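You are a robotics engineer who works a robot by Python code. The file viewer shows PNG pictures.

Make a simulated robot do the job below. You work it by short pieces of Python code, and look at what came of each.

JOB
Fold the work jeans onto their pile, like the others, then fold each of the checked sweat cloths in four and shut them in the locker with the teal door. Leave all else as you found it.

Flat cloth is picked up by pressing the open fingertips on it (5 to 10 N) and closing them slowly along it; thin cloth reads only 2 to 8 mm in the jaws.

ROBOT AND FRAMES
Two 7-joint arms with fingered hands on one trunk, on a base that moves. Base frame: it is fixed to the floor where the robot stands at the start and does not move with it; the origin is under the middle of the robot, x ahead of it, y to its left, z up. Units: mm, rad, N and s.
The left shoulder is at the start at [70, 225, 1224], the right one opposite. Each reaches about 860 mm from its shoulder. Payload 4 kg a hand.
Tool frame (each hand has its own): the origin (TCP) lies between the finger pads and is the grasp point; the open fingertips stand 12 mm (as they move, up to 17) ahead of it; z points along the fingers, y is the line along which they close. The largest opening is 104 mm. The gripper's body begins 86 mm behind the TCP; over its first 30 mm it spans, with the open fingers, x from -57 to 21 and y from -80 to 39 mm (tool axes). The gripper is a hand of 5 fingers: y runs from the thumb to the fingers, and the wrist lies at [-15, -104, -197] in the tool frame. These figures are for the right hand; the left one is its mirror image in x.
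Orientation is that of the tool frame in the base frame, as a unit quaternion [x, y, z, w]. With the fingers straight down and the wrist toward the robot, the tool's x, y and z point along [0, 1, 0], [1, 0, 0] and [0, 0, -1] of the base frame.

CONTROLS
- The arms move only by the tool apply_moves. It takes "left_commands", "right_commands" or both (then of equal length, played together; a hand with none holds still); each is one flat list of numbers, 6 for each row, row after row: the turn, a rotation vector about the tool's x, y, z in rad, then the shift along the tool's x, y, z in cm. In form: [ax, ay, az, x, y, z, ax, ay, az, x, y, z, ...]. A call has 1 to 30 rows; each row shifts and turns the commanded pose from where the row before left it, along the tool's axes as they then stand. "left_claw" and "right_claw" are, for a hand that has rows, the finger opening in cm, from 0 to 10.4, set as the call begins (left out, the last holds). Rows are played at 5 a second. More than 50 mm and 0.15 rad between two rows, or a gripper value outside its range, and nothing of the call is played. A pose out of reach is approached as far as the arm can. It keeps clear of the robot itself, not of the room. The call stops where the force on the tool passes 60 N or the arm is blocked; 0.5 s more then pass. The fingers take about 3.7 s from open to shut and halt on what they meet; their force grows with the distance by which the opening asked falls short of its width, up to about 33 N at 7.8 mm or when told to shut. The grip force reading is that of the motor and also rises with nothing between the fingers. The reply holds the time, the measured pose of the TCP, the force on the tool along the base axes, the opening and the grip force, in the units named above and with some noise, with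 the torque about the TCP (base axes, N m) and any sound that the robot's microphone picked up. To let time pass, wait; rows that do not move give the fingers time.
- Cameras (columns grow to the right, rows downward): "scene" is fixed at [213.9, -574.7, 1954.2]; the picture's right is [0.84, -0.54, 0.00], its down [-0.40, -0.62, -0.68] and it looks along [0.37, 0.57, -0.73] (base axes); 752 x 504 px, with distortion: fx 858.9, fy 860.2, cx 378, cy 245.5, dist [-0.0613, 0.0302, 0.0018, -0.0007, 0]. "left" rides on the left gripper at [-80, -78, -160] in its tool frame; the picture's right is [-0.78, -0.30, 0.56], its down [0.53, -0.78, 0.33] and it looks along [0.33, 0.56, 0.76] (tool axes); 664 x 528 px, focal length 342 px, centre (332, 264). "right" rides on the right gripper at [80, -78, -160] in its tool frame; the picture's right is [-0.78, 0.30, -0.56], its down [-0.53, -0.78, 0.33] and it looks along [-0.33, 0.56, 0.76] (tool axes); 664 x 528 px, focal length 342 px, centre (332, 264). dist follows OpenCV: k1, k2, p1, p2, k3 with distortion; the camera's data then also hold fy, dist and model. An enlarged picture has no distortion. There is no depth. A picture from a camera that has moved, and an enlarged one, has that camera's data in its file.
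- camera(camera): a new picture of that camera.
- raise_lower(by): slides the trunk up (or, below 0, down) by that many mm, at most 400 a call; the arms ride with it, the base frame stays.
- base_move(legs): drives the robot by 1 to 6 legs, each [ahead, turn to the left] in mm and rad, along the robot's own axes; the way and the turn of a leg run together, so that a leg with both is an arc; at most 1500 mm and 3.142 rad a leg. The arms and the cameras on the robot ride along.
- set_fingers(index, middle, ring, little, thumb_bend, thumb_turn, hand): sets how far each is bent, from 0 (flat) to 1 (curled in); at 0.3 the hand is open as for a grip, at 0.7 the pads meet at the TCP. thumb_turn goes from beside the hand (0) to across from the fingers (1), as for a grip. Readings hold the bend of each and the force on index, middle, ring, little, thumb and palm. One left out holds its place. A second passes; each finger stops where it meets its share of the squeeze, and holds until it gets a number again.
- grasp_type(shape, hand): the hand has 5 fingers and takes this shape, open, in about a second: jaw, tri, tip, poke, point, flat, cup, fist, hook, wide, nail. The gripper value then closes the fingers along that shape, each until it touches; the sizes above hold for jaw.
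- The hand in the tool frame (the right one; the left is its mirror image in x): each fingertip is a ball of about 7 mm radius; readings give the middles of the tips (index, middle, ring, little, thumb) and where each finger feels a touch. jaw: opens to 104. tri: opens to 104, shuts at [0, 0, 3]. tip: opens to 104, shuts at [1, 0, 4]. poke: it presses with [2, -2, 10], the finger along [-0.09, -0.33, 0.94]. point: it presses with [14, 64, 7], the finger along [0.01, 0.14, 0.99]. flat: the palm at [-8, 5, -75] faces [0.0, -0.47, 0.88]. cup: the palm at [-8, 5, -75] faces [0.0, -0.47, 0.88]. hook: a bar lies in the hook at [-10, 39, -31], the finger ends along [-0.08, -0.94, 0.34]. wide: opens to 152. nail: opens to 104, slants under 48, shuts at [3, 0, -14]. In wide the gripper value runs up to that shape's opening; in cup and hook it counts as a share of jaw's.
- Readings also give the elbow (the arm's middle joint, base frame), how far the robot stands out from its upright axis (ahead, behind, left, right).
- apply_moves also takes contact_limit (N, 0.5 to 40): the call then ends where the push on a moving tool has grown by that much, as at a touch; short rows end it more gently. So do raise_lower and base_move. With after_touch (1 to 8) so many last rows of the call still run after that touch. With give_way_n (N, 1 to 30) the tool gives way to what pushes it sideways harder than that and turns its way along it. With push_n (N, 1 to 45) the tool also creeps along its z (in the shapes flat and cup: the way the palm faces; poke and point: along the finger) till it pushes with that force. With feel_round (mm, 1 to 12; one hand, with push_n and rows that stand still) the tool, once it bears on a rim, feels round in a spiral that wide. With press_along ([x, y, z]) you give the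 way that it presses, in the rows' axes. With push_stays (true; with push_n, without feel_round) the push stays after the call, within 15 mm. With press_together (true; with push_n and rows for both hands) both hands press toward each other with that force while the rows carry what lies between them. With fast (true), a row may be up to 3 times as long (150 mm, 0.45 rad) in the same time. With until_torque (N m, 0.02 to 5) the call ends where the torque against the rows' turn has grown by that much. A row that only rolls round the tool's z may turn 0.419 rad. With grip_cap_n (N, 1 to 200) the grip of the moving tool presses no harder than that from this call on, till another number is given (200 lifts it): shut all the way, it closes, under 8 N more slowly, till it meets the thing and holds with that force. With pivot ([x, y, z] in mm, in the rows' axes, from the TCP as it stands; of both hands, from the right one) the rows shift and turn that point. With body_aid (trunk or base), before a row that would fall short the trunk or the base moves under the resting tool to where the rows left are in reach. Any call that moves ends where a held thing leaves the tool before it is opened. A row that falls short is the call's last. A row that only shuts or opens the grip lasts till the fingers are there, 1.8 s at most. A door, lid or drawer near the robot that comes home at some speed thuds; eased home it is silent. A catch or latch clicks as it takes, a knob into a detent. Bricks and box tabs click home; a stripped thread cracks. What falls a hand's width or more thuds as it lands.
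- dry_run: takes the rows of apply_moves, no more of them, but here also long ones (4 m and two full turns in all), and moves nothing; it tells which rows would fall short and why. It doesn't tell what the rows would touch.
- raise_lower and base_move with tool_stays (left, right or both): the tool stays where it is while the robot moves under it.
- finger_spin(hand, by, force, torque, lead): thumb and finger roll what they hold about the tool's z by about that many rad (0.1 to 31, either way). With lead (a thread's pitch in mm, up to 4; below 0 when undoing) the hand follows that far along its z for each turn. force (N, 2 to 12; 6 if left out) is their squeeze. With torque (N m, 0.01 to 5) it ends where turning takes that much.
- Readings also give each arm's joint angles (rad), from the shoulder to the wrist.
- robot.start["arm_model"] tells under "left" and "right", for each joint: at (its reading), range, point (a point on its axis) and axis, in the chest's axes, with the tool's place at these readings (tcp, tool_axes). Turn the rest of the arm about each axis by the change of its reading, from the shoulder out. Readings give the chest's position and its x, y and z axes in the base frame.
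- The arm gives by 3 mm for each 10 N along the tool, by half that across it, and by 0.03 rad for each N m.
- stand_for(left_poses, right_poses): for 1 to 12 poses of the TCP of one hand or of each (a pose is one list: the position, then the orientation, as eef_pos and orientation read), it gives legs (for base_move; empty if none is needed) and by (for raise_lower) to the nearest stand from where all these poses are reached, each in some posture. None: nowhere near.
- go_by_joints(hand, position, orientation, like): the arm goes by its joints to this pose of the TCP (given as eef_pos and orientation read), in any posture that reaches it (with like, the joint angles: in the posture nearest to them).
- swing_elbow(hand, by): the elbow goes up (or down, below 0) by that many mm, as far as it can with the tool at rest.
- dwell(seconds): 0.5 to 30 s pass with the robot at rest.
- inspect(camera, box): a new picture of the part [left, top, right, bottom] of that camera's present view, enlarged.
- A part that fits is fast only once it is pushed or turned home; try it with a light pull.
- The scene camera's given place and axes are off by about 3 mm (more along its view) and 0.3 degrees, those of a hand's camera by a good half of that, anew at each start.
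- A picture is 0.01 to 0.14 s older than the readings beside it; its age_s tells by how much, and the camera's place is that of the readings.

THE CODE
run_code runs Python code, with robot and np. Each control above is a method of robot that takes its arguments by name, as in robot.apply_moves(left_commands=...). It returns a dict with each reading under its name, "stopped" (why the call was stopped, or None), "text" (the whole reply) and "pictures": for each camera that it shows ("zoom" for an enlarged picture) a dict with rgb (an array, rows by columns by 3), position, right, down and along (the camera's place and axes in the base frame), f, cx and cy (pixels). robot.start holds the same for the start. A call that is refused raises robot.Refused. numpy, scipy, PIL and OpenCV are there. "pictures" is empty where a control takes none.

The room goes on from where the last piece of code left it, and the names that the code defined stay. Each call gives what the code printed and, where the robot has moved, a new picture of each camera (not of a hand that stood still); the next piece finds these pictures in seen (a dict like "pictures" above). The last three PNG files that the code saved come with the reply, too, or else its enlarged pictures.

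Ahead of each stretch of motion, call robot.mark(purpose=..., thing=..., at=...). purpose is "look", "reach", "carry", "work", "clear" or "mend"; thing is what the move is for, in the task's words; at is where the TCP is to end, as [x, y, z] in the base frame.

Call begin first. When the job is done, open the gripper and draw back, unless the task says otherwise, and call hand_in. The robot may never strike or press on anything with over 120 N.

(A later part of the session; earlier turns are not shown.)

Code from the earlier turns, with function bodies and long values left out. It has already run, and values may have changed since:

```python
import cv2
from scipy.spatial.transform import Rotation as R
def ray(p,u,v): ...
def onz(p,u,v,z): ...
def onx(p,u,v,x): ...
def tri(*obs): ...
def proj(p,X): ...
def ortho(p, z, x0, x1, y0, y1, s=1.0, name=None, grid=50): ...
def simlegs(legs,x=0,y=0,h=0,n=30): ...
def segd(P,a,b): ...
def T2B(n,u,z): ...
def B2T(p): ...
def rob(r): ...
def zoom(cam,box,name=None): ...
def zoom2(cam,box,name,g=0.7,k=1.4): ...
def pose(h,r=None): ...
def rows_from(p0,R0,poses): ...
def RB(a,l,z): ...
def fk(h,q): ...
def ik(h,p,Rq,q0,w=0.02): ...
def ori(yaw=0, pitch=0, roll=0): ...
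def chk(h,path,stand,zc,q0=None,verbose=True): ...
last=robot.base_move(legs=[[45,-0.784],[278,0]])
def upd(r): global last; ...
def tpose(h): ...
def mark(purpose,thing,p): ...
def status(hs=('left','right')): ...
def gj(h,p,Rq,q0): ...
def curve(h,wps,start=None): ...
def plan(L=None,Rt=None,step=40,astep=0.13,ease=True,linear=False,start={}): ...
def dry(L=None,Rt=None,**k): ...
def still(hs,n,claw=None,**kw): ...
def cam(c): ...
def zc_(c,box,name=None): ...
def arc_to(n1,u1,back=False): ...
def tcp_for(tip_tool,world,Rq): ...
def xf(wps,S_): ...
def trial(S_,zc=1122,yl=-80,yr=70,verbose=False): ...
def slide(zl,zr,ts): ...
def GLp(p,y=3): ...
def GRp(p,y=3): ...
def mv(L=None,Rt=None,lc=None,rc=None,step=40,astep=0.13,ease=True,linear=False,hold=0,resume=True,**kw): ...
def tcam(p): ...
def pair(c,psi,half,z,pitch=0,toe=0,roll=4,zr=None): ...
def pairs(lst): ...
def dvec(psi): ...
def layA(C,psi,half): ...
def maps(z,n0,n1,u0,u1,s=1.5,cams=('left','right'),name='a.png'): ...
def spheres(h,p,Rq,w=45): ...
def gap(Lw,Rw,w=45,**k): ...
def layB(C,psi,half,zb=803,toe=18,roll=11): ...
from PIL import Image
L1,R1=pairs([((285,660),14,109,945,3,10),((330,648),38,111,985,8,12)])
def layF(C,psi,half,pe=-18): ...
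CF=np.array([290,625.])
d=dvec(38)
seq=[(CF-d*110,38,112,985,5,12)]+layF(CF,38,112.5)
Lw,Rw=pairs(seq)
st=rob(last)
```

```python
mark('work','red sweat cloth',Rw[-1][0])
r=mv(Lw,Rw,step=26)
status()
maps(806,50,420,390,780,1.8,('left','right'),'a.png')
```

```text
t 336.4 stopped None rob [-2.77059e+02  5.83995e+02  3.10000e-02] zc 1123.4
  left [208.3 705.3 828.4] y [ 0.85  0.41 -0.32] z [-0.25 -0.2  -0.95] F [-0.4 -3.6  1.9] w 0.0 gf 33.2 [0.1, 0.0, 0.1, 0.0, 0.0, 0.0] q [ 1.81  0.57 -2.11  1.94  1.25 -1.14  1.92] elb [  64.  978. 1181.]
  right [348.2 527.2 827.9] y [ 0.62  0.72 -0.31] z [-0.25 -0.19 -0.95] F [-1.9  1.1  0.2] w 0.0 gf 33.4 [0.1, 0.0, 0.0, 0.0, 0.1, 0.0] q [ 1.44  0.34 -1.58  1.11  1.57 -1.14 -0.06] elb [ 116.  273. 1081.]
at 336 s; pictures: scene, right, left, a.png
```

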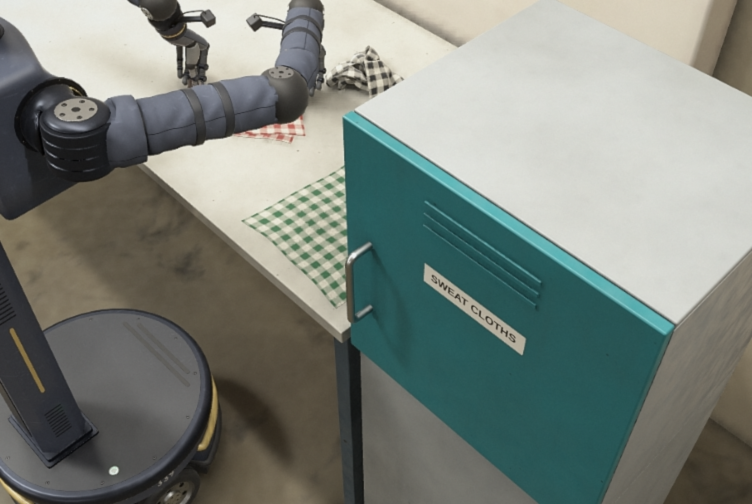

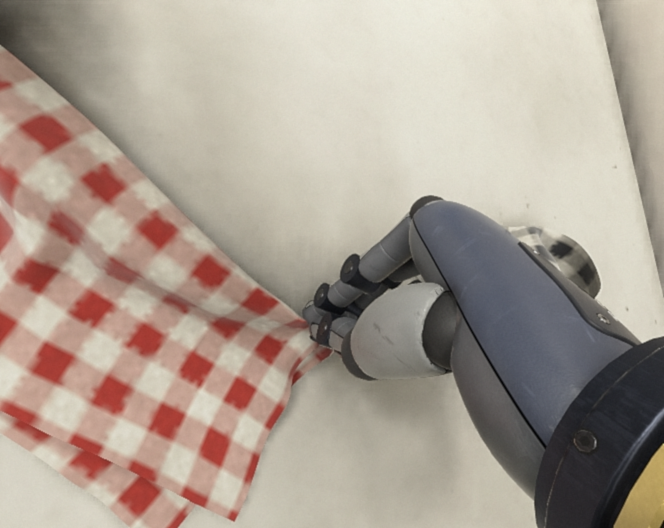

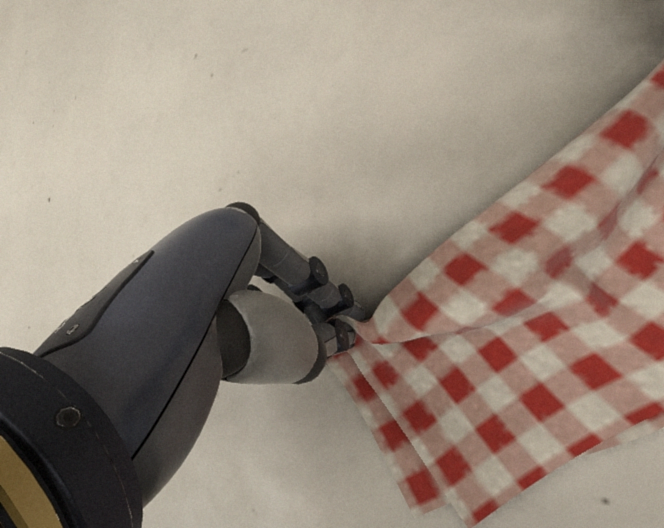

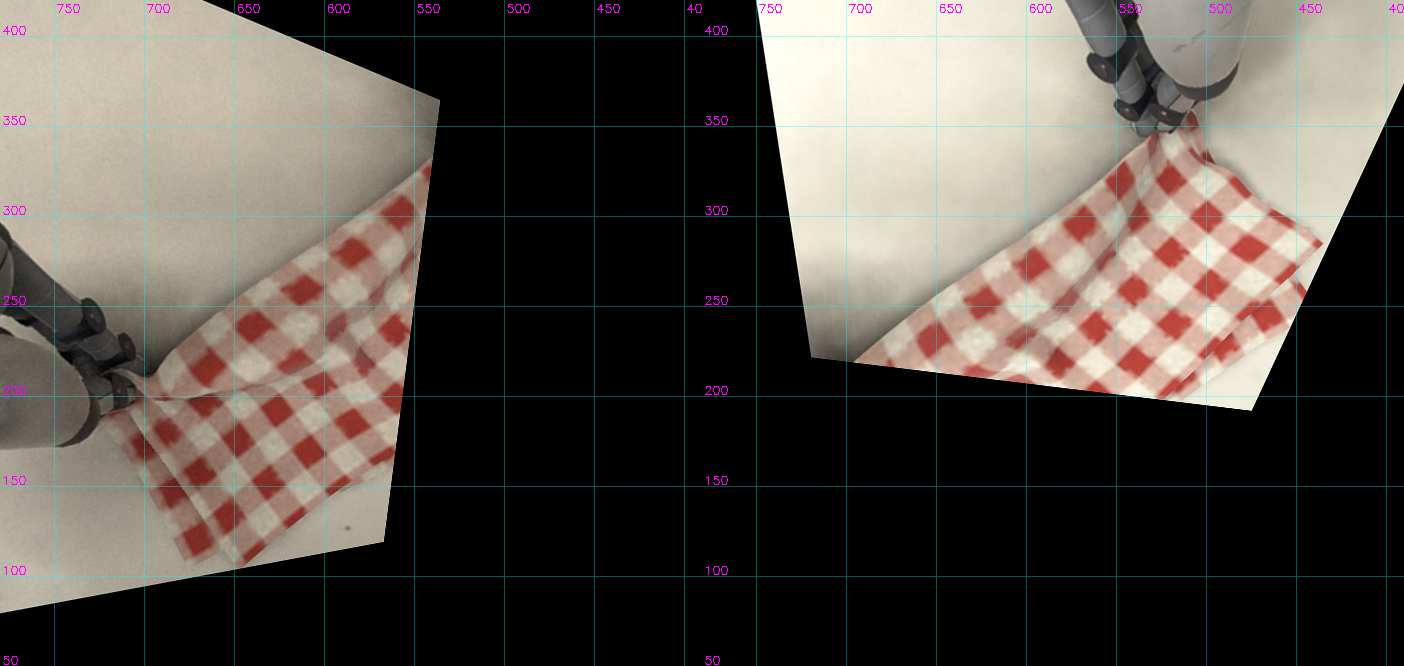

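```python
L1,R1=pairs([(CF-d*8,38,113,824,-16,12),(CF-d*2,38,113,824,-14,12)])
mark('clear','red sweat cloth',R1[-1][0])
r=mv(L1,R1,lc=24,rc=24,step=3,hold=2)
L2,R2=pairs([(CF+d*3,38,114,865,-6,10)])
Lw=L2+[((270,675,905),ori(-25,2,-8))]
Rw=R2+[((235,500,905),ori(38,6,2))]
dry(Lw,Rw);print('gap',gap(Lw,Rw,46))
mark('reach','red sweat cloth',Rw[-1][0])
r=mv(Lw,Rw,lc=46,rc=56,step=30)
status()
maps(806,50,420,390,780,1.8,('left','right'),'a.png')
```

```text
10 rows: ['every row is in reach']
gap 64
t 340.4 stopped None rob [-2.77059e+02  5.83995e+02  3.10000e-02] zc 1124.6
  left [269.8 674.5 905.7] y [ 0.9  -0.43  0.04] z [-0.02 -0.14 -0.99] F [ 0.4 -2.  -0.8] w 46.4 gf 0.1 [0.1, 0.1, 0.0, 0.1, 0.0, 0.0] q [ 1.96  0.66 -2.17  1.91  1.21 -0.58  1.07] elb [  35. 1003. 1218.]
  right [234.2 500.4 905.4] y [0.78 0.62 0.11] z [ 0.07  0.09 -0.99] F [ 0.2  1.2 -2.2] w 54.9 gf 0.1 [0.1, 0.0, 0.0, 0.0, 0.1, 0.0] q [ 1.45  0.88 -1.54  2.1   1.01 -0.92  0.74] elb [  28.  120. 1097.]
at 340 s; pictures: scene, right, left, a.png
```

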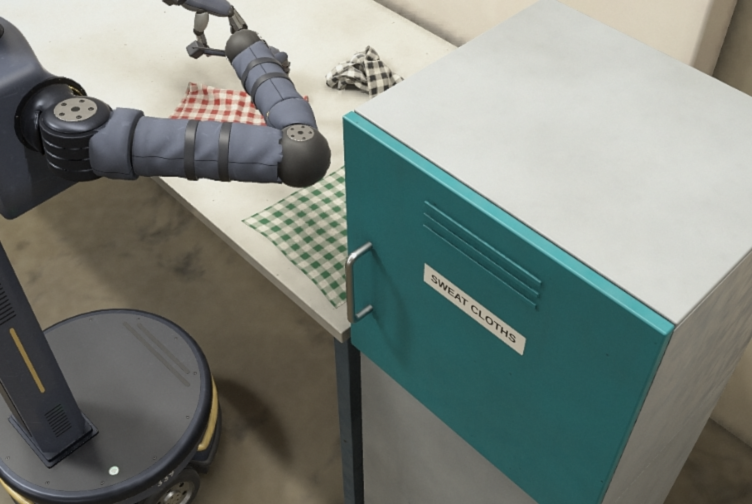

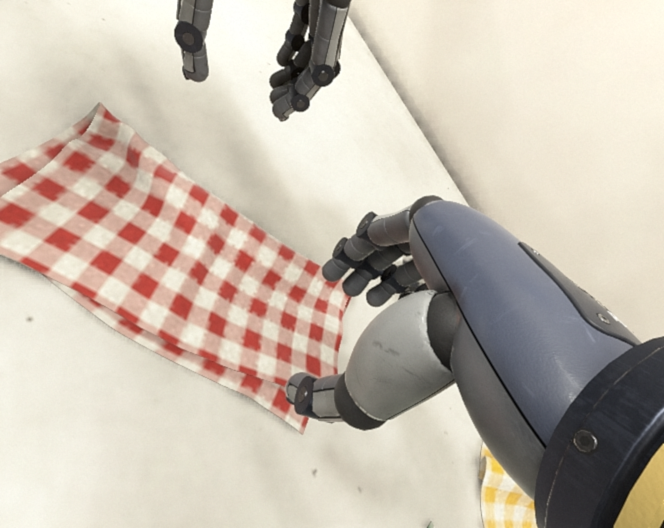

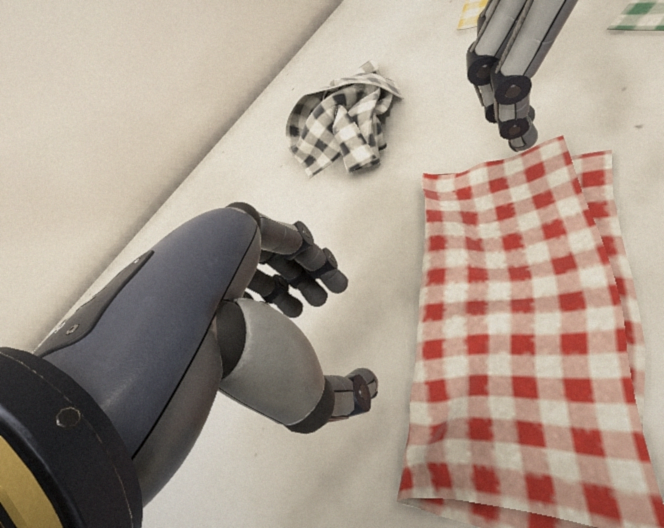

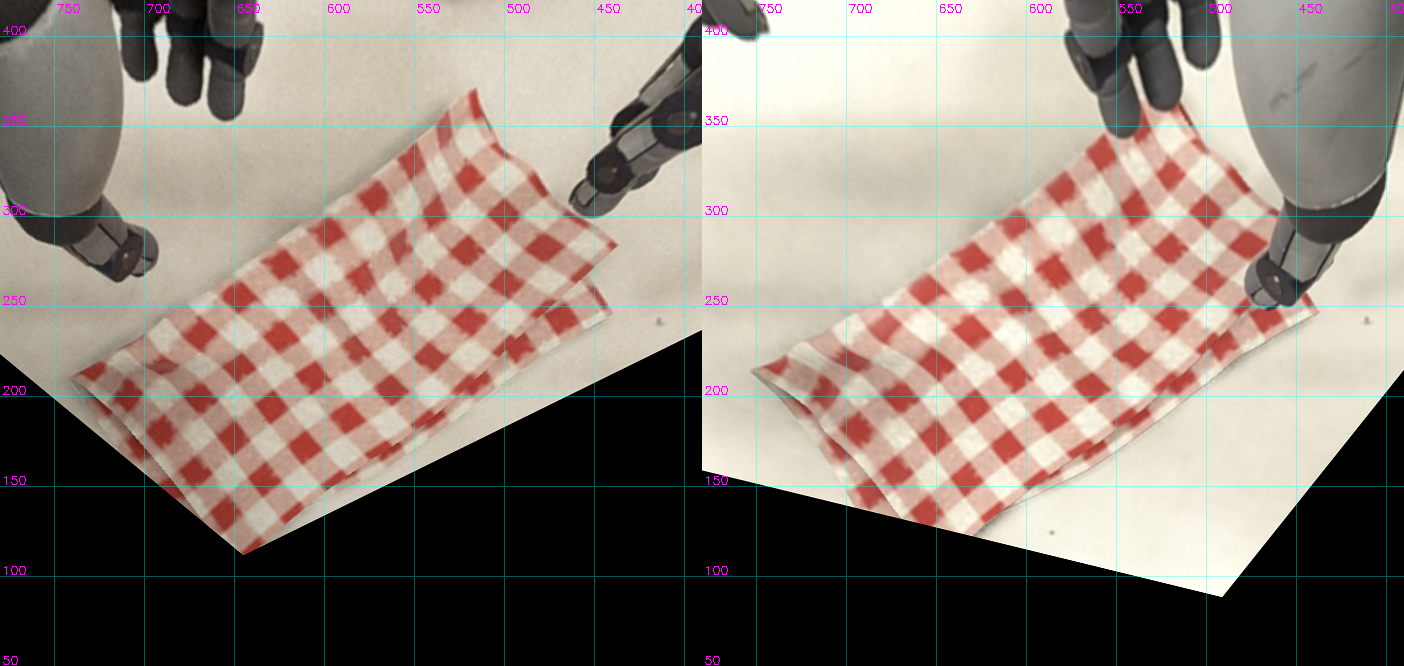

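```python
def rzd(a): return R.from_euler('z',a,degrees=True)
def pairB(c,psi,half,z,pitch=0,lean=0):
    c=np.array(c,float);l=np.array([-np.sin(np.radians(psi)),np.cos(np.radians(psi))])
    G=rzd(psi)*R.from_euler('y',-pitch,degrees=True)
    return ((*(c+half*l),z),G*R.from_euler('x',-lean,degrees=True)*ori(-14,1,-11)),((*(c-half*l),z),G*R.from_euler('x',lean,degrees=True)*ori(60,4,7))
def pairsB(lst):
    a=[pairB(*x) for x in lst];return [x[0] for x in a],[x[1] for x in a]
e1=dvec(38);e2=dvec(128);E0=np.array([180,543.])
cB=E0+e1*(25.6+109)/2;hB=(109-25.6)/2
Lw,Rw=pairsB([(cB,-52,hB+4,850),(cB,-52,hB,818)])
dry(Lw,Rw);print('gap',gap(Lw,Rw,46),gap(Lw,Rw,36))
L3,R3=pairsB([(cB,-52,hB,818),(cB+e1*7,-52,hB-9,818)]);print('gap shut',gap(L3[1:],R3[1:],0))
st=rob(last)
seq=[((200,585),-30,34,970,0),((130,585),0,34,955,4),((85,585),0,34,900,10),((30,585),0,34,852,18),((-20,585),0,34,826,22)]
L4,R4=pairsB(seq)
for zc in (1274,):
    chk('left',Lw+L4,st,zc);chk('right',Rw+R4,st,zc)
```

```text
8 rows: ['every row is in reach']
gap 17 19
gap shut 11
[269. 613. 850.] 0.1 0.0 [ 1.17  0.42 -1.66  1.23  1.85 -0.68 -0.58] elb [  67.  935. 1152.]
[266. 610. 818.] 0.0 0.0 [ 1.11  0.38 -1.66  1.15  1.86 -0.66 -0.65] elb [  63.  924. 1133.]
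[217. 614. 970.] 0.0 0.0 [ 1.17  0.65 -1.43  1.86  1.12 -0.88  0.5 ] elb [  34. 1003. 1170.]
[130. 619. 955.] 0.0 0.0 [ 0.83  0.65 -1.35  2.3   0.32 -1.37  1.31] elb [ -14. 1001. 1092.]
[ 85. 619. 900.] 0.0 0.0 [ 0.64  0.67 -1.51  2.32 -0.1  -1.32  1.4 ] elb [ -58. 1005. 1057.]
[ 30. 619. 852.] 0.0 0.0 [ 0.44  0.68 -1.68  2.26 -0.58 -1.3   1.54] elb [-107. 1005. 1029.]
[-20. 619. 826.] 0.0 0.0 [ 0.31  0.66 -1.79  2.19 -0.87 -1.33  1.63] elb [-141. 1001. 1014.]
[197. 556. 850.] 0.0 0.0 [ 0.89  0.59 -1.57  1.93  0.19 -1.18  1.52] elb [  26.  202. 1093.]
[200. 559. 818.] 0.0 0.0 [ 0.84  0.56 -1.59  1.84  0.14 -1.11  1.54] elb [  22.  211. 1081.]
[183. 556. 970.] 0.0 0.0 [ 1.17  0.75 -1.54  2.15  0.63 -1.04  1.12] elb [  42.  159. 1176.]
[130. 551. 955.] 0.0 0.0 [ 1.26  0.85 -1.71  2.19  0.87 -0.69  0.55] elb [  27.  132. 1201.]
[ 85. 551. 900.] 0.0 0.0 [ 0.96  0.87 -1.67  2.27  0.38 -0.73  0.7 ] elb [  -8.  128. 1142.]
[ 30. 551. 852.] 0.0 0.0 [ 0.63  0.87 -1.67  2.29 -0.16 -0.78  0.81] elb [ -61.  126. 1088.]
[-20. 551. 826.] 0.0 0.0 [ 0.42  0.86 -1.7   2.27 -0.51 -0.82  0.88] elb [-102.  128. 1062.]
at 340 s; pictures: scene
```

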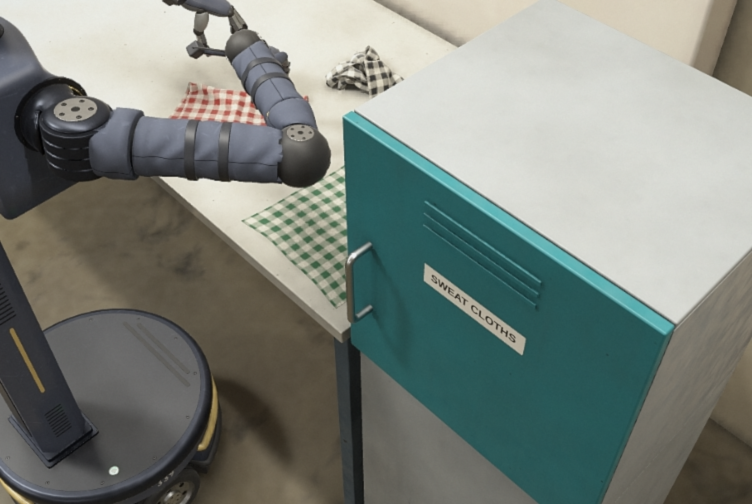

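```python
def who(Lp,Rp,wl,wr):
    A,ra=spheres('left',np.array(Lp[0]),Lp[1],wl);B,rb=spheres('right',np.array(Rp[0]),Rp[1],wr)
    D=np.linalg.norm(A[:,None]-B[None],axis=2)-ra[:,None]-rb[None]
    out=[]
    for k in np.argsort(D.ravel())[:4]:
        i,j=np.unravel_index(k,D.shape);out.append((round(D[i,j]),Lp[1].inv().apply(A[i]-Lp[0]).round().tolist(),ra[i],Rp[1].inv().apply(B[j]-Rp[0]).round().tolist(),rb[j]))
    for o_ in out: print(o_)
who(Lw[-1],Rw[-1],42,34);print();who(L3[-1],R3[-1],0,0)
```

```text
(20, [-8.0, 49.0, -40.0], np.float64(11.0), [8.0, 47.0, -40.0], np.float64(11.0))
(34, [-6.0, 28.0, 3.0], np.float64(8.0), [6.0, 25.0, 3.0], np.float64(8.0))
(34, [-12.0, 30.0, -85.0], np.float64(14.0), [12.0, 30.0, -85.0], np.float64(14.0))
(35, [-12.0, 30.0, -85.0], np.float64(14.0), [8.0, 47.0, -40.0], np.float64(11.0))

(11, [-8.0, 36.0, -40.0], np.float64(11.0), [8.0, 37.0, -40.0], np.float64(11.0))
(17, [-12.0, 30.0, -85.0], np.float64(14.0), [12.0, 30.0, -85.0], np.float64(14.0))
(29, [-12.0, 30.0, -85.0], np.float64(14.0), [-18.0, 30.0, -88.0], np.float64(14.0))
(31, [-12.0, 30.0, -85.0], np.float64(14.0), [8.0, 37.0, -40.0], np.float64(11.0))
at 340 s; pictures: none, as the robot has not moved
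```

```python
Lw,Rw=pairsB([(cB,-52,hB+2,836)])
mark('reach','red sweat cloth',Rw[-1][0])
r=mv(Lw,Rw,lc=42,rc=34,step=25)
status()
def tips(h): 
    return np.array([B2T(x) for x in np.array(last[h+'_fingertips']).reshape(-1,3)]).round(1)
print([k for k in last if 'right' in k])
maps(805,120,330,470,690,3.0,('left','right'),'a.png')
```

```text
t 342.3 stopped None rob [-2.77059e+02  5.83995e+02  3.10000e-02] zc 1124.6
  left [266.7 611.5 835.7] y [ 0.41 -0.91  0.01] z [-0.17 -0.09 -0.98] F [ 0.1 -2.2 -0.2] w 40.1 gf 0.1 [0.0, 0.0, 0.0, 0.0, 0.0, 0.0] q [ 1.54  0.51 -1.84  1.48  2.01 -0.71 -0.4 ] elb [  79.  960. 1111.]
  right [198.7 557.7 835.8] y [0.99 0.13 0.07] z [ 0.05  0.13 -0.99] F [-0.1  0.3 -0.3] w 34.6 gf 0.0 [0.0, 0.0, 0.0, 0.0, 0.1, 0.0] q [ 1.23  0.6  -1.57  2.15  0.53 -1.39  1.55] elb [  71.  193. 1031.]
['right_eef_pos', 'right_orientation', 'right_wrist_force', 'right_wrist_torque', 'right_grip_width', 'right_finger_force', 'right_shape', 'right_bend', 'right_finger forces', 'right_fingertips', 'right_joint angles', 'right_elbow', "right joints allow a turn about the tool's z of"]
at 342 s; pictures: scene, right, left, a.png
```

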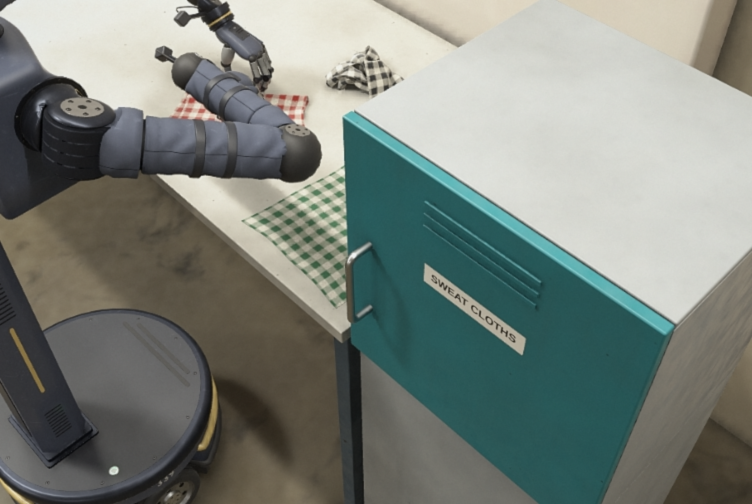

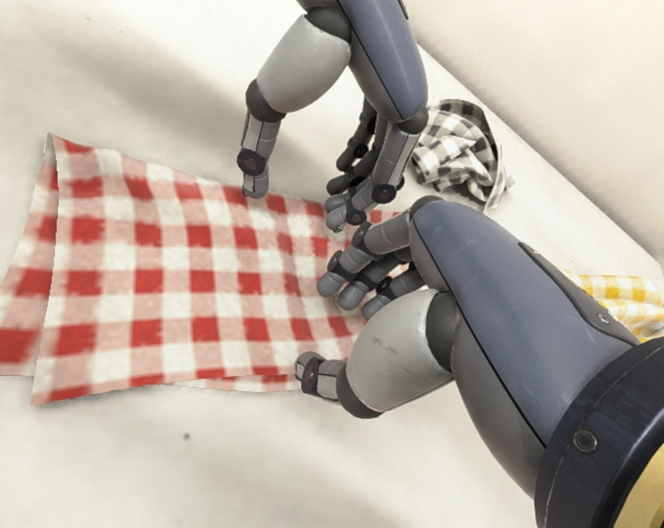

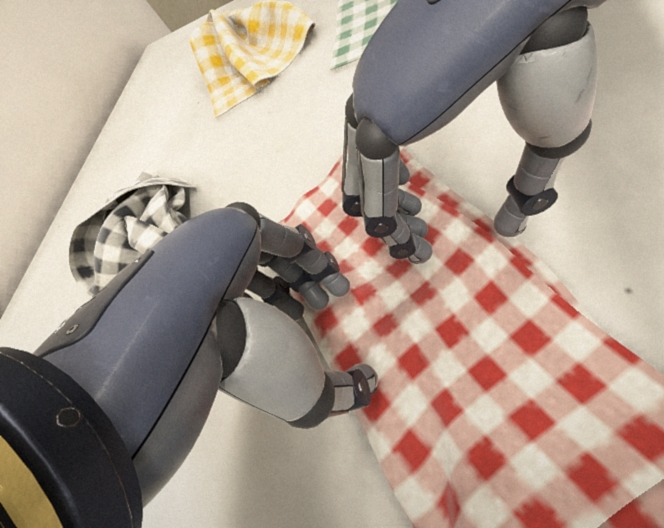

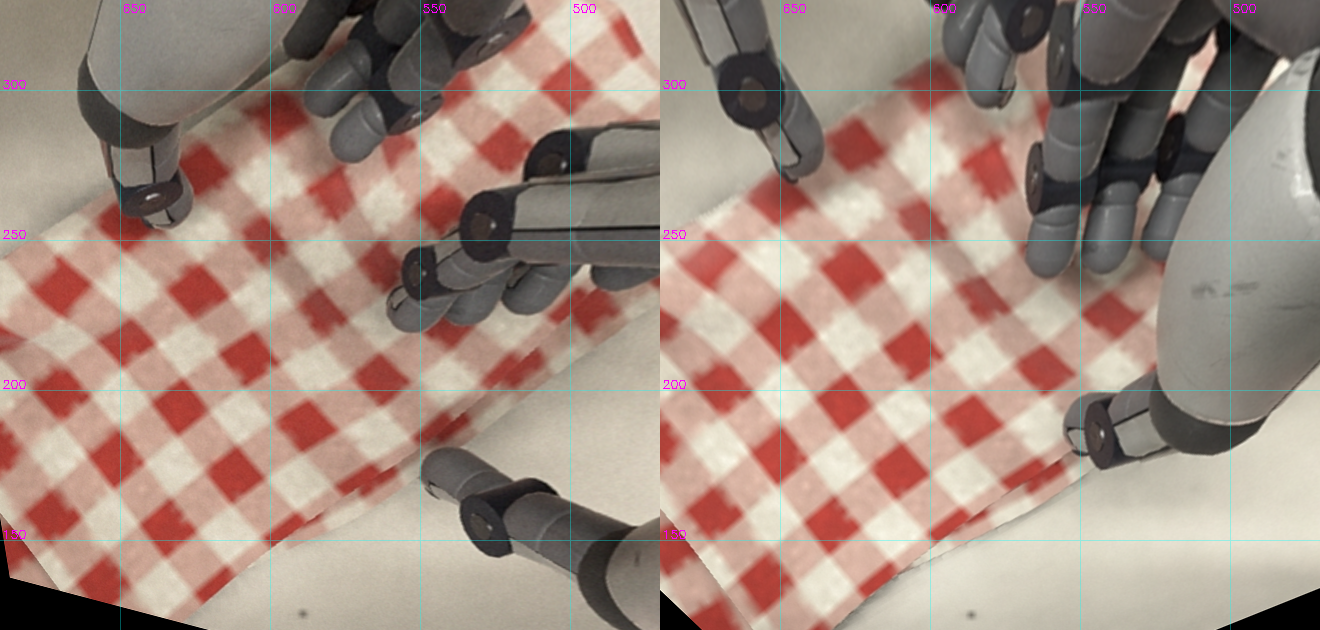

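```python
print(last['right_fingertips'],last['left_fingertips'])
def tipsT(h):
    v=np.array(last[h+'_fingertips'],float).reshape(-1,3)
    if np.abs(v).max()<200:
        p,Rq=tpose(h);return Rq.apply(v)+p
    return np.array([B2T(x) for x in v])
print(tipsT('right').round(1),tipsT('left').round(1))
def mapmark(c,z,n0,n1,u0,u1,s,pts,name,rad=7,grid=50):
    p=cam(c);uv=proj(p,[[a,b,z] for a in (n0,n1) for b in (u0,u1)]);H,W=p['rgb'].shape[:2]
    box=[max(0,uv[:,0].min()),max(0,uv[:,1].min()),min(W,uv[:,0].max()),min(H,uv[:,1].max())]
    if (uv[:,2]>0).all() and box[2]-box[0]<0.8*W and box[3]-box[1]<0.8*H: p=zc_(c,box)
    im=ortho(p,z,n0,n1,u0,u1,s,grid=grid)
    for q in pts: cv2.circle(im,(int((u1-q[1])*s),int((n1-q[0])*s)),int(rad*s),(0,0,255),1)
    if name: Image.fromarray(im).save(name)
    return im
pts=list(tipsT('right')[[0,1,2,4]]-[0,0,0])+list(tipsT('left')[[0,1,2,4]])
Image.fromarray(np.hstack([mapmark(c,805,140,300,500,660,4.2,pts,None,grid=20) for c in ('left','right')])).save('a.png')
```

```text
[[6.0, 23.7, 3.7], [-10.8, 24.0, 3.1], [-27.2, 24.7, -0.1], [-42.6, 27.7, -11.3], [0.2, -24.4, 3.3]] [[-5.5, 28.4, 3.8], [11.0, 28.0, 3.4], [27.8, 28.2, -0.4], [41.9, 30.2, -11.6], [0.1, -28.9, 3.2]]
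[[221.4 567.3 834.4]
 [224.1 550.7 833. ]
 [226.9 534.3 834.2]
 [231.5 518.1 843.7]
 [174.7 555.1 830.9]] [[272.6 583.1 833.4]
 [287.3 590.  830.7]
 [303.2 596.8 831.2]
 [318.5 601.5 839.5]
 [254.5 637.7 832.2]]
at 342 s; pictures: a.png
```

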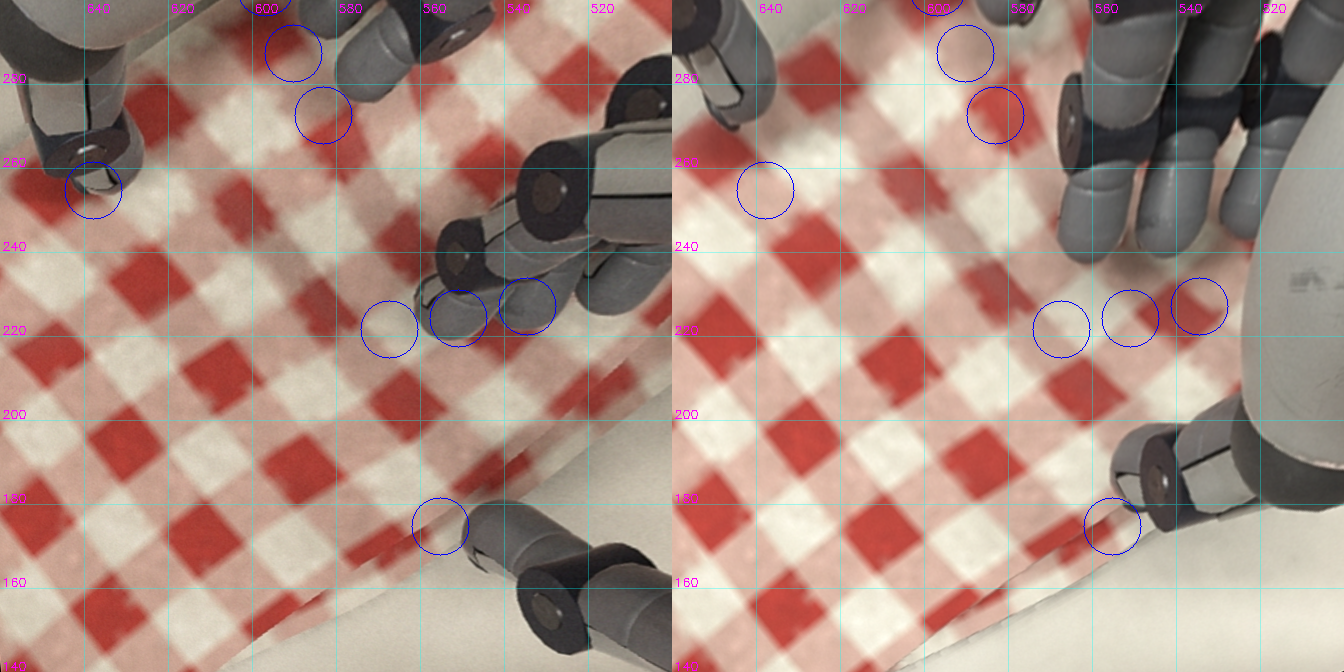

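```python
RL,RR=Lw[-1][1],Rw[-1][1]
Lw=[((264,609.3,826),RL),((264,609.3,818),RL)];Rw=[((195.7,555.3,826),RR),((195.7,555.3,818),RR)]
mark('reach','red sweat cloth',(195.7,555.3,814))
r=mv(Lw,Rw,step=10,push_n=6.5,hold=5)
status()
print(tipsT('right').round(1),tipsT('left').round(1))
z1=zc_('right',[220,230,420,420],'z1.png');z2=zc_('left',[300,170,580,420],'z2.png')
```

```text
t 344.2 stopped None rob [-2.77059e+02  5.83995e+02  3.10000e-02] zc 1124.7
  left [262.8 608.1 814. ] y [ 0.41 -0.91  0.02] z [-0.16 -0.09 -0.98] F [ 1.7 -1.1  6.1] w 40.9 gf 0.0 [0.1, 0.0, 0.0, 0.1, 0.1, 0.0] q [ 1.5   0.51 -1.84  1.47  1.98 -0.67 -0.4 ] elb [  79.  958. 1097.]
  right [195.5 556.1 814.6] y [0.99 0.14 0.07] z [ 0.05  0.13 -0.99] F [ 0.6 -0.1  6.9] w 33.8 gf 0.0 [0.1, 0.1, 0.0, 0.0, 0.0, 0.1] q [ 1.18  0.61 -1.59  2.13  0.47 -1.36  1.55] elb [  65.  192. 1018.]
[[218.2 565.8 813.2]
 [220.9 549.2 811.8]
 [223.9 532.8 813.1]
 [228.5 516.6 822.5]
 [171.5 553.4 809.7]] [[268.8 579.7 811.8]
 [283.5 586.7 809.2]
 [298.6 591.9 809.5]
 [314.6 598.3 818.1]
 [250.5 634.3 810.3]]
at 344 s; pictures: scene, right, left, z1.png, z2.png
```

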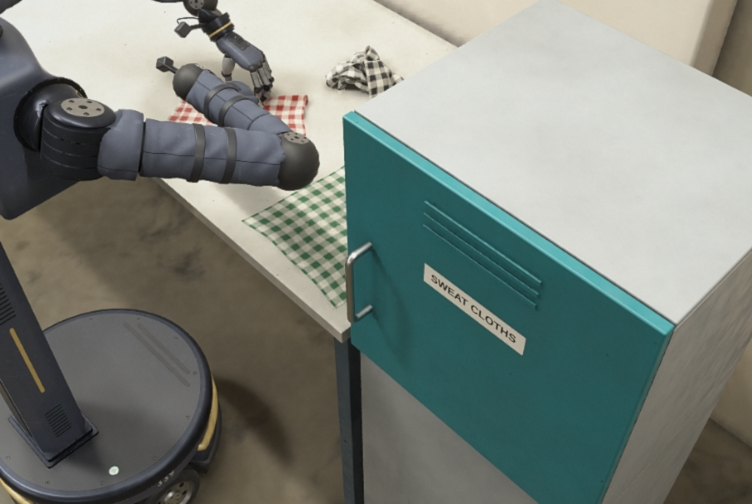

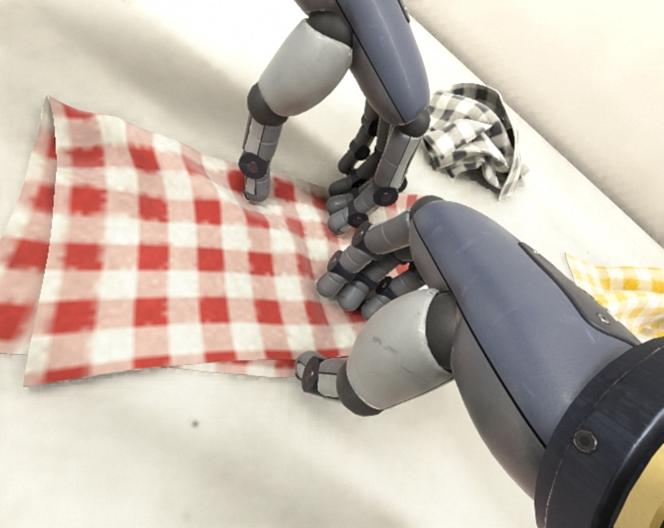

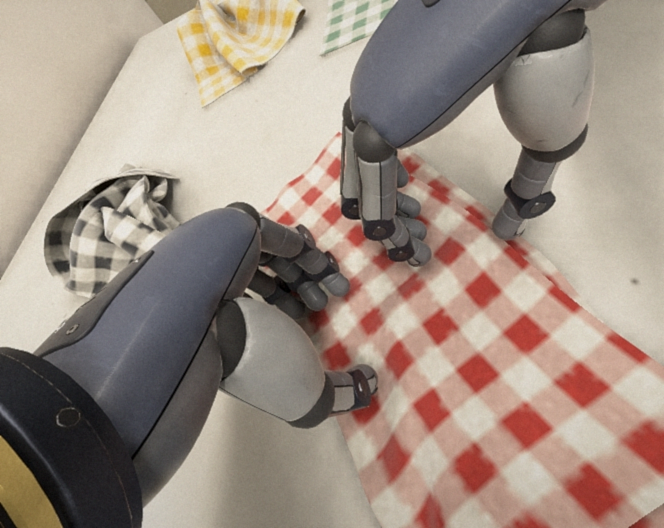

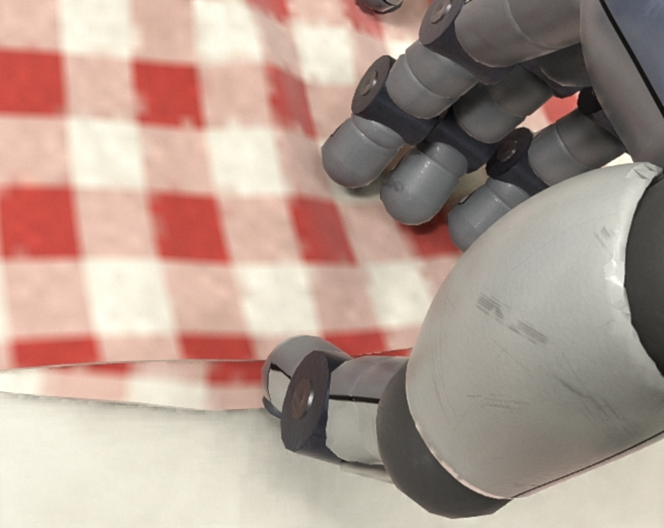

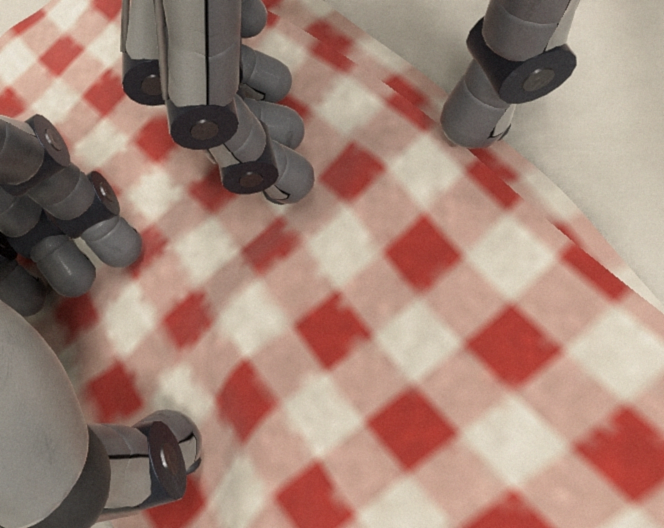

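```python
pl,_=tpose('left');pr,_=tpose('right')
RR2=rzd(-52)*ori(60,1.5,7);dd=dvec(8)
Lw=[(pl,RL),(pl,RL)];Rw=[((*(pr[:2]+dd*2.8),pr[2]-1),RR2),((*(pr[:2]+dd*16),pr[2]-1),RR2)]
mark('work','red sweat cloth',Rw[-1][0])
r=mv(Lw,Rw,lc=0,rc=0,step=2.8,ease=False,linear=True,hold=5,push_n=6.5)
status()
print(tipsT('right').round(1),tipsT('left').round(1))
z1=zc_('right',[200,210,420,420],'z1.png');z2=zc_('left',[300,170,580,420],'z2.png')
```

```text
t 346.9 stopped None rob [-2.77059e+02  5.83995e+02  3.10000e-02] zc 1124.6
  left [262.4 607.3 814.3] y [ 0.41 -0.91  0.02] z [-0.17 -0.1  -0.98] F [ 1.7 -2.   7.5] w 0.0 gf 33.0 [0.0, 0.0, 0.1, 0.1, 0.0, 0.0] q [ 1.49  0.5  -1.83  1.46  1.99 -0.68 -0.41] elb [  80.  956. 1096.]
  right [212.2 558.5 814.4] y [0.99 0.14 0.03] z [ 0.02  0.13 -0.99] F [0.7 0.8 5. ] w 0.0 gf 33.4 [0.0, 0.0, 0.0, 0.0, 0.0, 0.1] q [ 1.2   0.59 -1.57  2.06  0.54 -1.32  1.5 ] elb [  70.  197. 1021.]
[[216.9 565.2 810.9]
 [216.2 552.5 809.5]
 [215.7 530.4 810.7]
 [220.1 514.7 821.4]
 [204.7 558.7 810.3]] [[258.2 601.3 811.5]
 [271.1 607.7 809.2]
 [287.4 618.5 808.8]
 [302.3 624.6 817.9]
 [257.2 614.7 812.1]]
at 347 s; pictures: scene, right, left, z1.png, z2.png
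```

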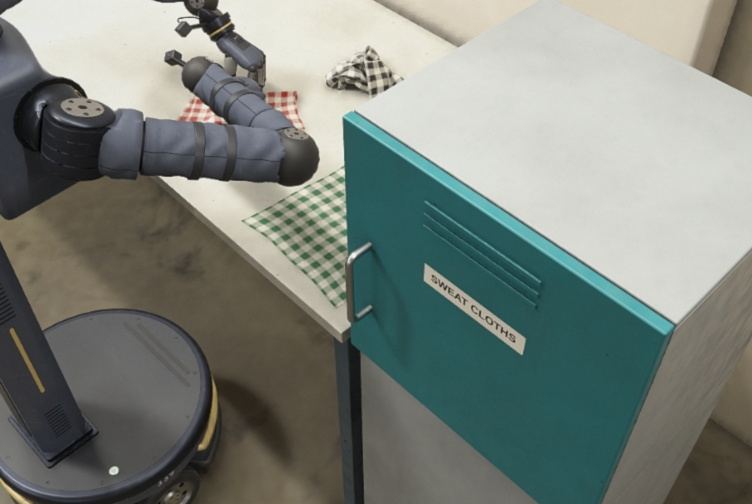

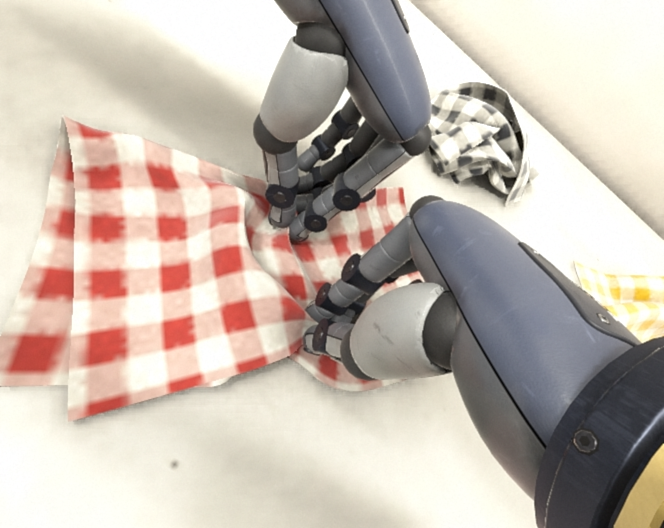

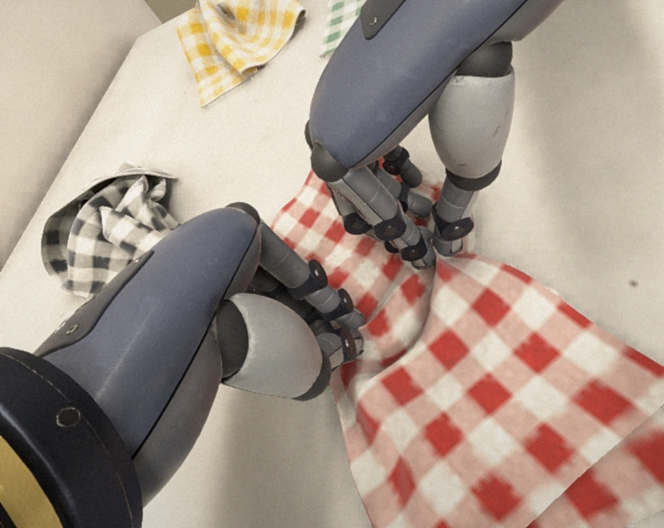

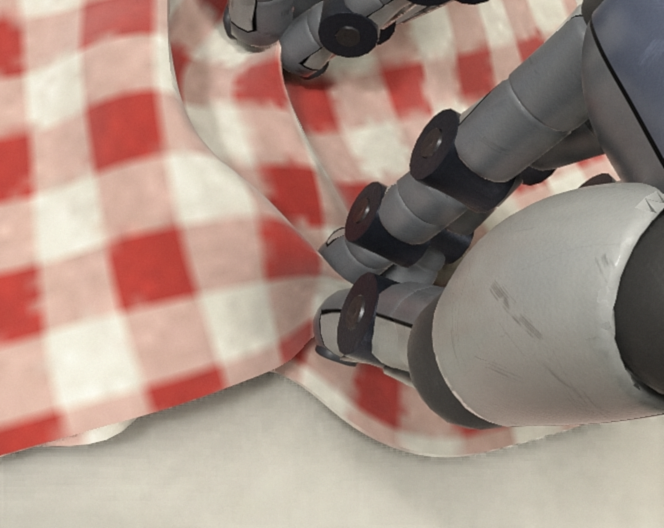

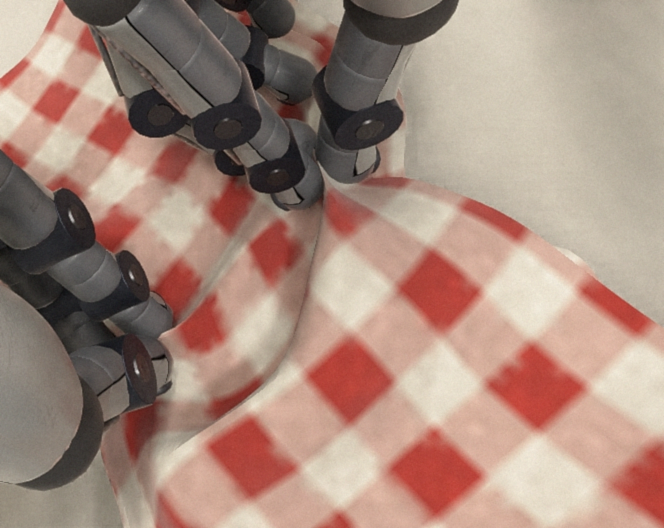

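```python
pl,_=tpose('left');pr,_=tpose('right')
Lw=[((*(pl[:2]-e1*1),845),RL)];Rw=[((*(pr[:2]+e1*1),845),RR2)]
mark('work','red sweat cloth',Rw[-1][0])
r=mv(Lw,Rw,step=9)
status()
z1=zc_('right',[150,210,450,460],'z1.png');z2=zc_('left',[300,130,620,420],'z2.png');z3=zc_('scene',[160,60,320,160],'z3.png')
```

```text
t 349.1 stopped None rob [-2.77059e+02  5.83995e+02  3.10000e-02] zc 1124.6
  left [261.9 607.9 841.9] y [ 0.41 -0.91  0.01] z [-0.17 -0.09 -0.98] F [ 0.6 -1.3  1.5] w 0.0 gf 33.2 [0.1, 0.0, 0.0, 0.0, 0.0, 0.0] q [ 1.54  0.52 -1.82  1.51  1.98 -0.72 -0.35] elb [  78.  961. 1112.]
  right [213.2 559.  840.8] y [0.99 0.14 0.02] z [-0.    0.13 -0.99] F [-1.   1.8 -2.1] w 0.0 gf 32.9 [0.0, 0.0, 0.1, 0.0, 0.0, 0.1] q [ 1.24  0.59 -1.52  2.08  0.63 -1.36  1.48] elb [  74.  197. 1034.]
at 349 s; pictures: scene, right, left, z1.png, z2.png, z3.png
```

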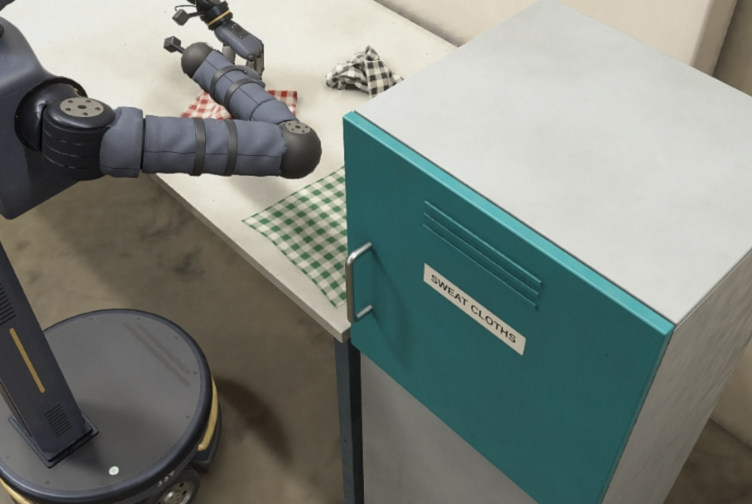

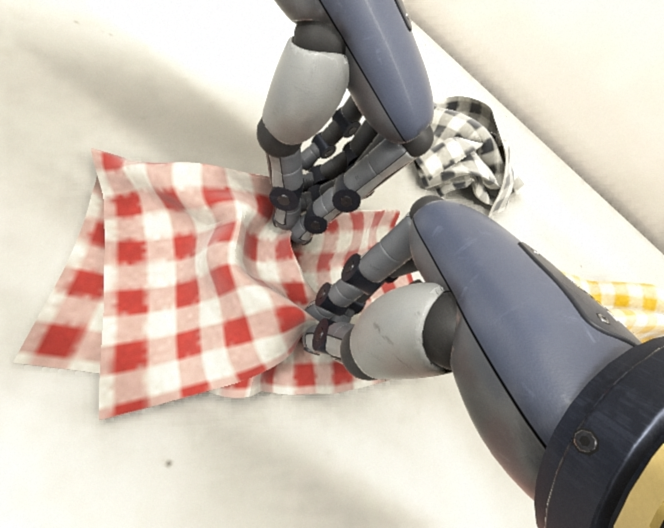

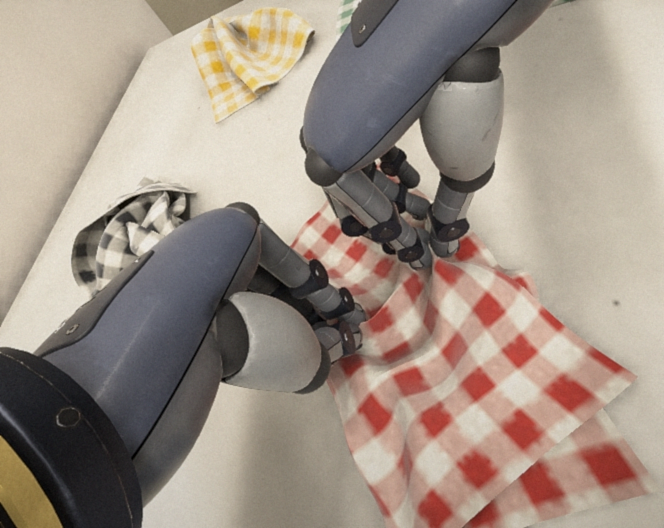

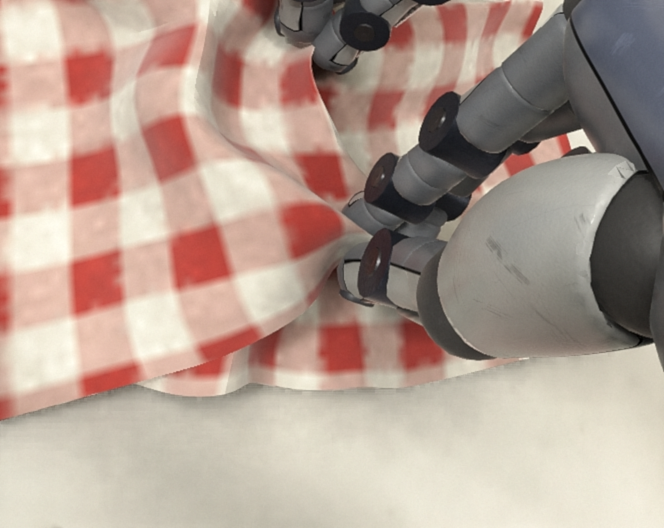

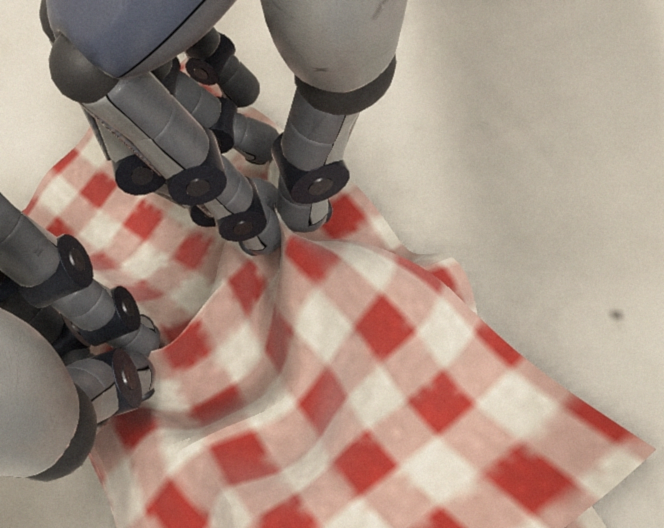

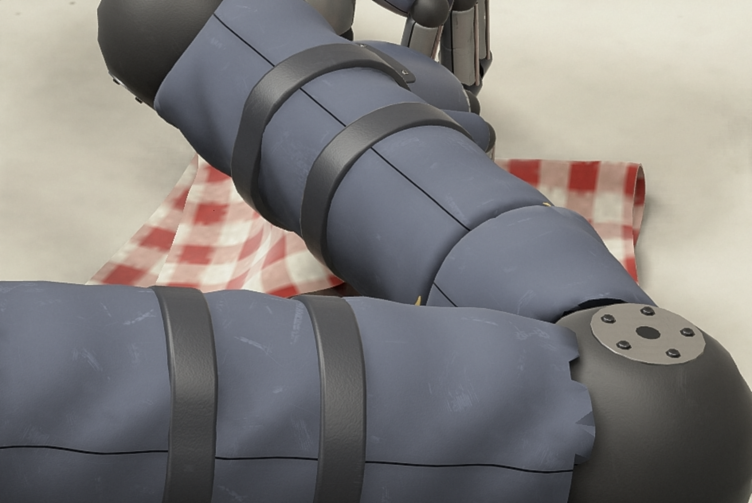

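```python
RR3=rzd(-52)*ori(60,7,3)
Lw=[((262.4,607.5,818),RL)];Rw=[((211,558,821),RR3)]
mark('mend','red sweat cloth',(200,556.5,819))
r=mv(Lw,Rw,step=12)
Rw=[((200,556.5,820),RR3)]
r=mv(Rt=Rw,rc=25,step=2.6,ease=False,linear=True,hold=1)
status()
print(tipsT('right').round(1))
z1=zc_('right',[200,230,420,440],'z1.png');z2=zc_('left',[360,170,580,360],'z2.png')
pts=list(tipsT('right')[[0,1,2,4]])
Image.fromarray(np.hstack([mapmark(c,804,140,260,500,640,4.5,pts,None,grid=20) for c in ('left','right')])).save('a.png')
```

```text
t 351.5 stopped None rob [-2.77059e+02  5.83995e+02  3.10000e-02] zc 1123.9
  left [262.2 607.1 818.2] y [ 0.41 -0.91  0.02] z [-0.17 -0.1  -0.98] F [ 0.9 -2.6  0.8] w 0.0 gf 32.4 [0.0, 0.0, 0.0, 0.0, 0.0, 0.0] q [ 1.49  0.51 -1.82  1.48  1.96 -0.69 -0.38] elb [  78.  959. 1096.]
  right [200.  557.  819.7] y [0.98 0.14 0.12] z [ 0.11  0.07 -0.99] F [ 0.3  1.2 -1.8] w 26.3 gf 0.0 [0.1, 0.0, 0.1, 0.0, 0.1, 0.1] q [ 1.21  0.57 -1.62  2.14  0.42 -1.43  1.56] elb [  73.  203. 1021.]
[[218.1 566.4 818.1]
 [220.8 548.7 817.5]
 [223.9 532.3 820.3]
 [225.9 517.9 832.7]
 [178.9 553.9 814.2]]
at 351 s; pictures: scene, right, left, z1.png, z2.png, a.png
```

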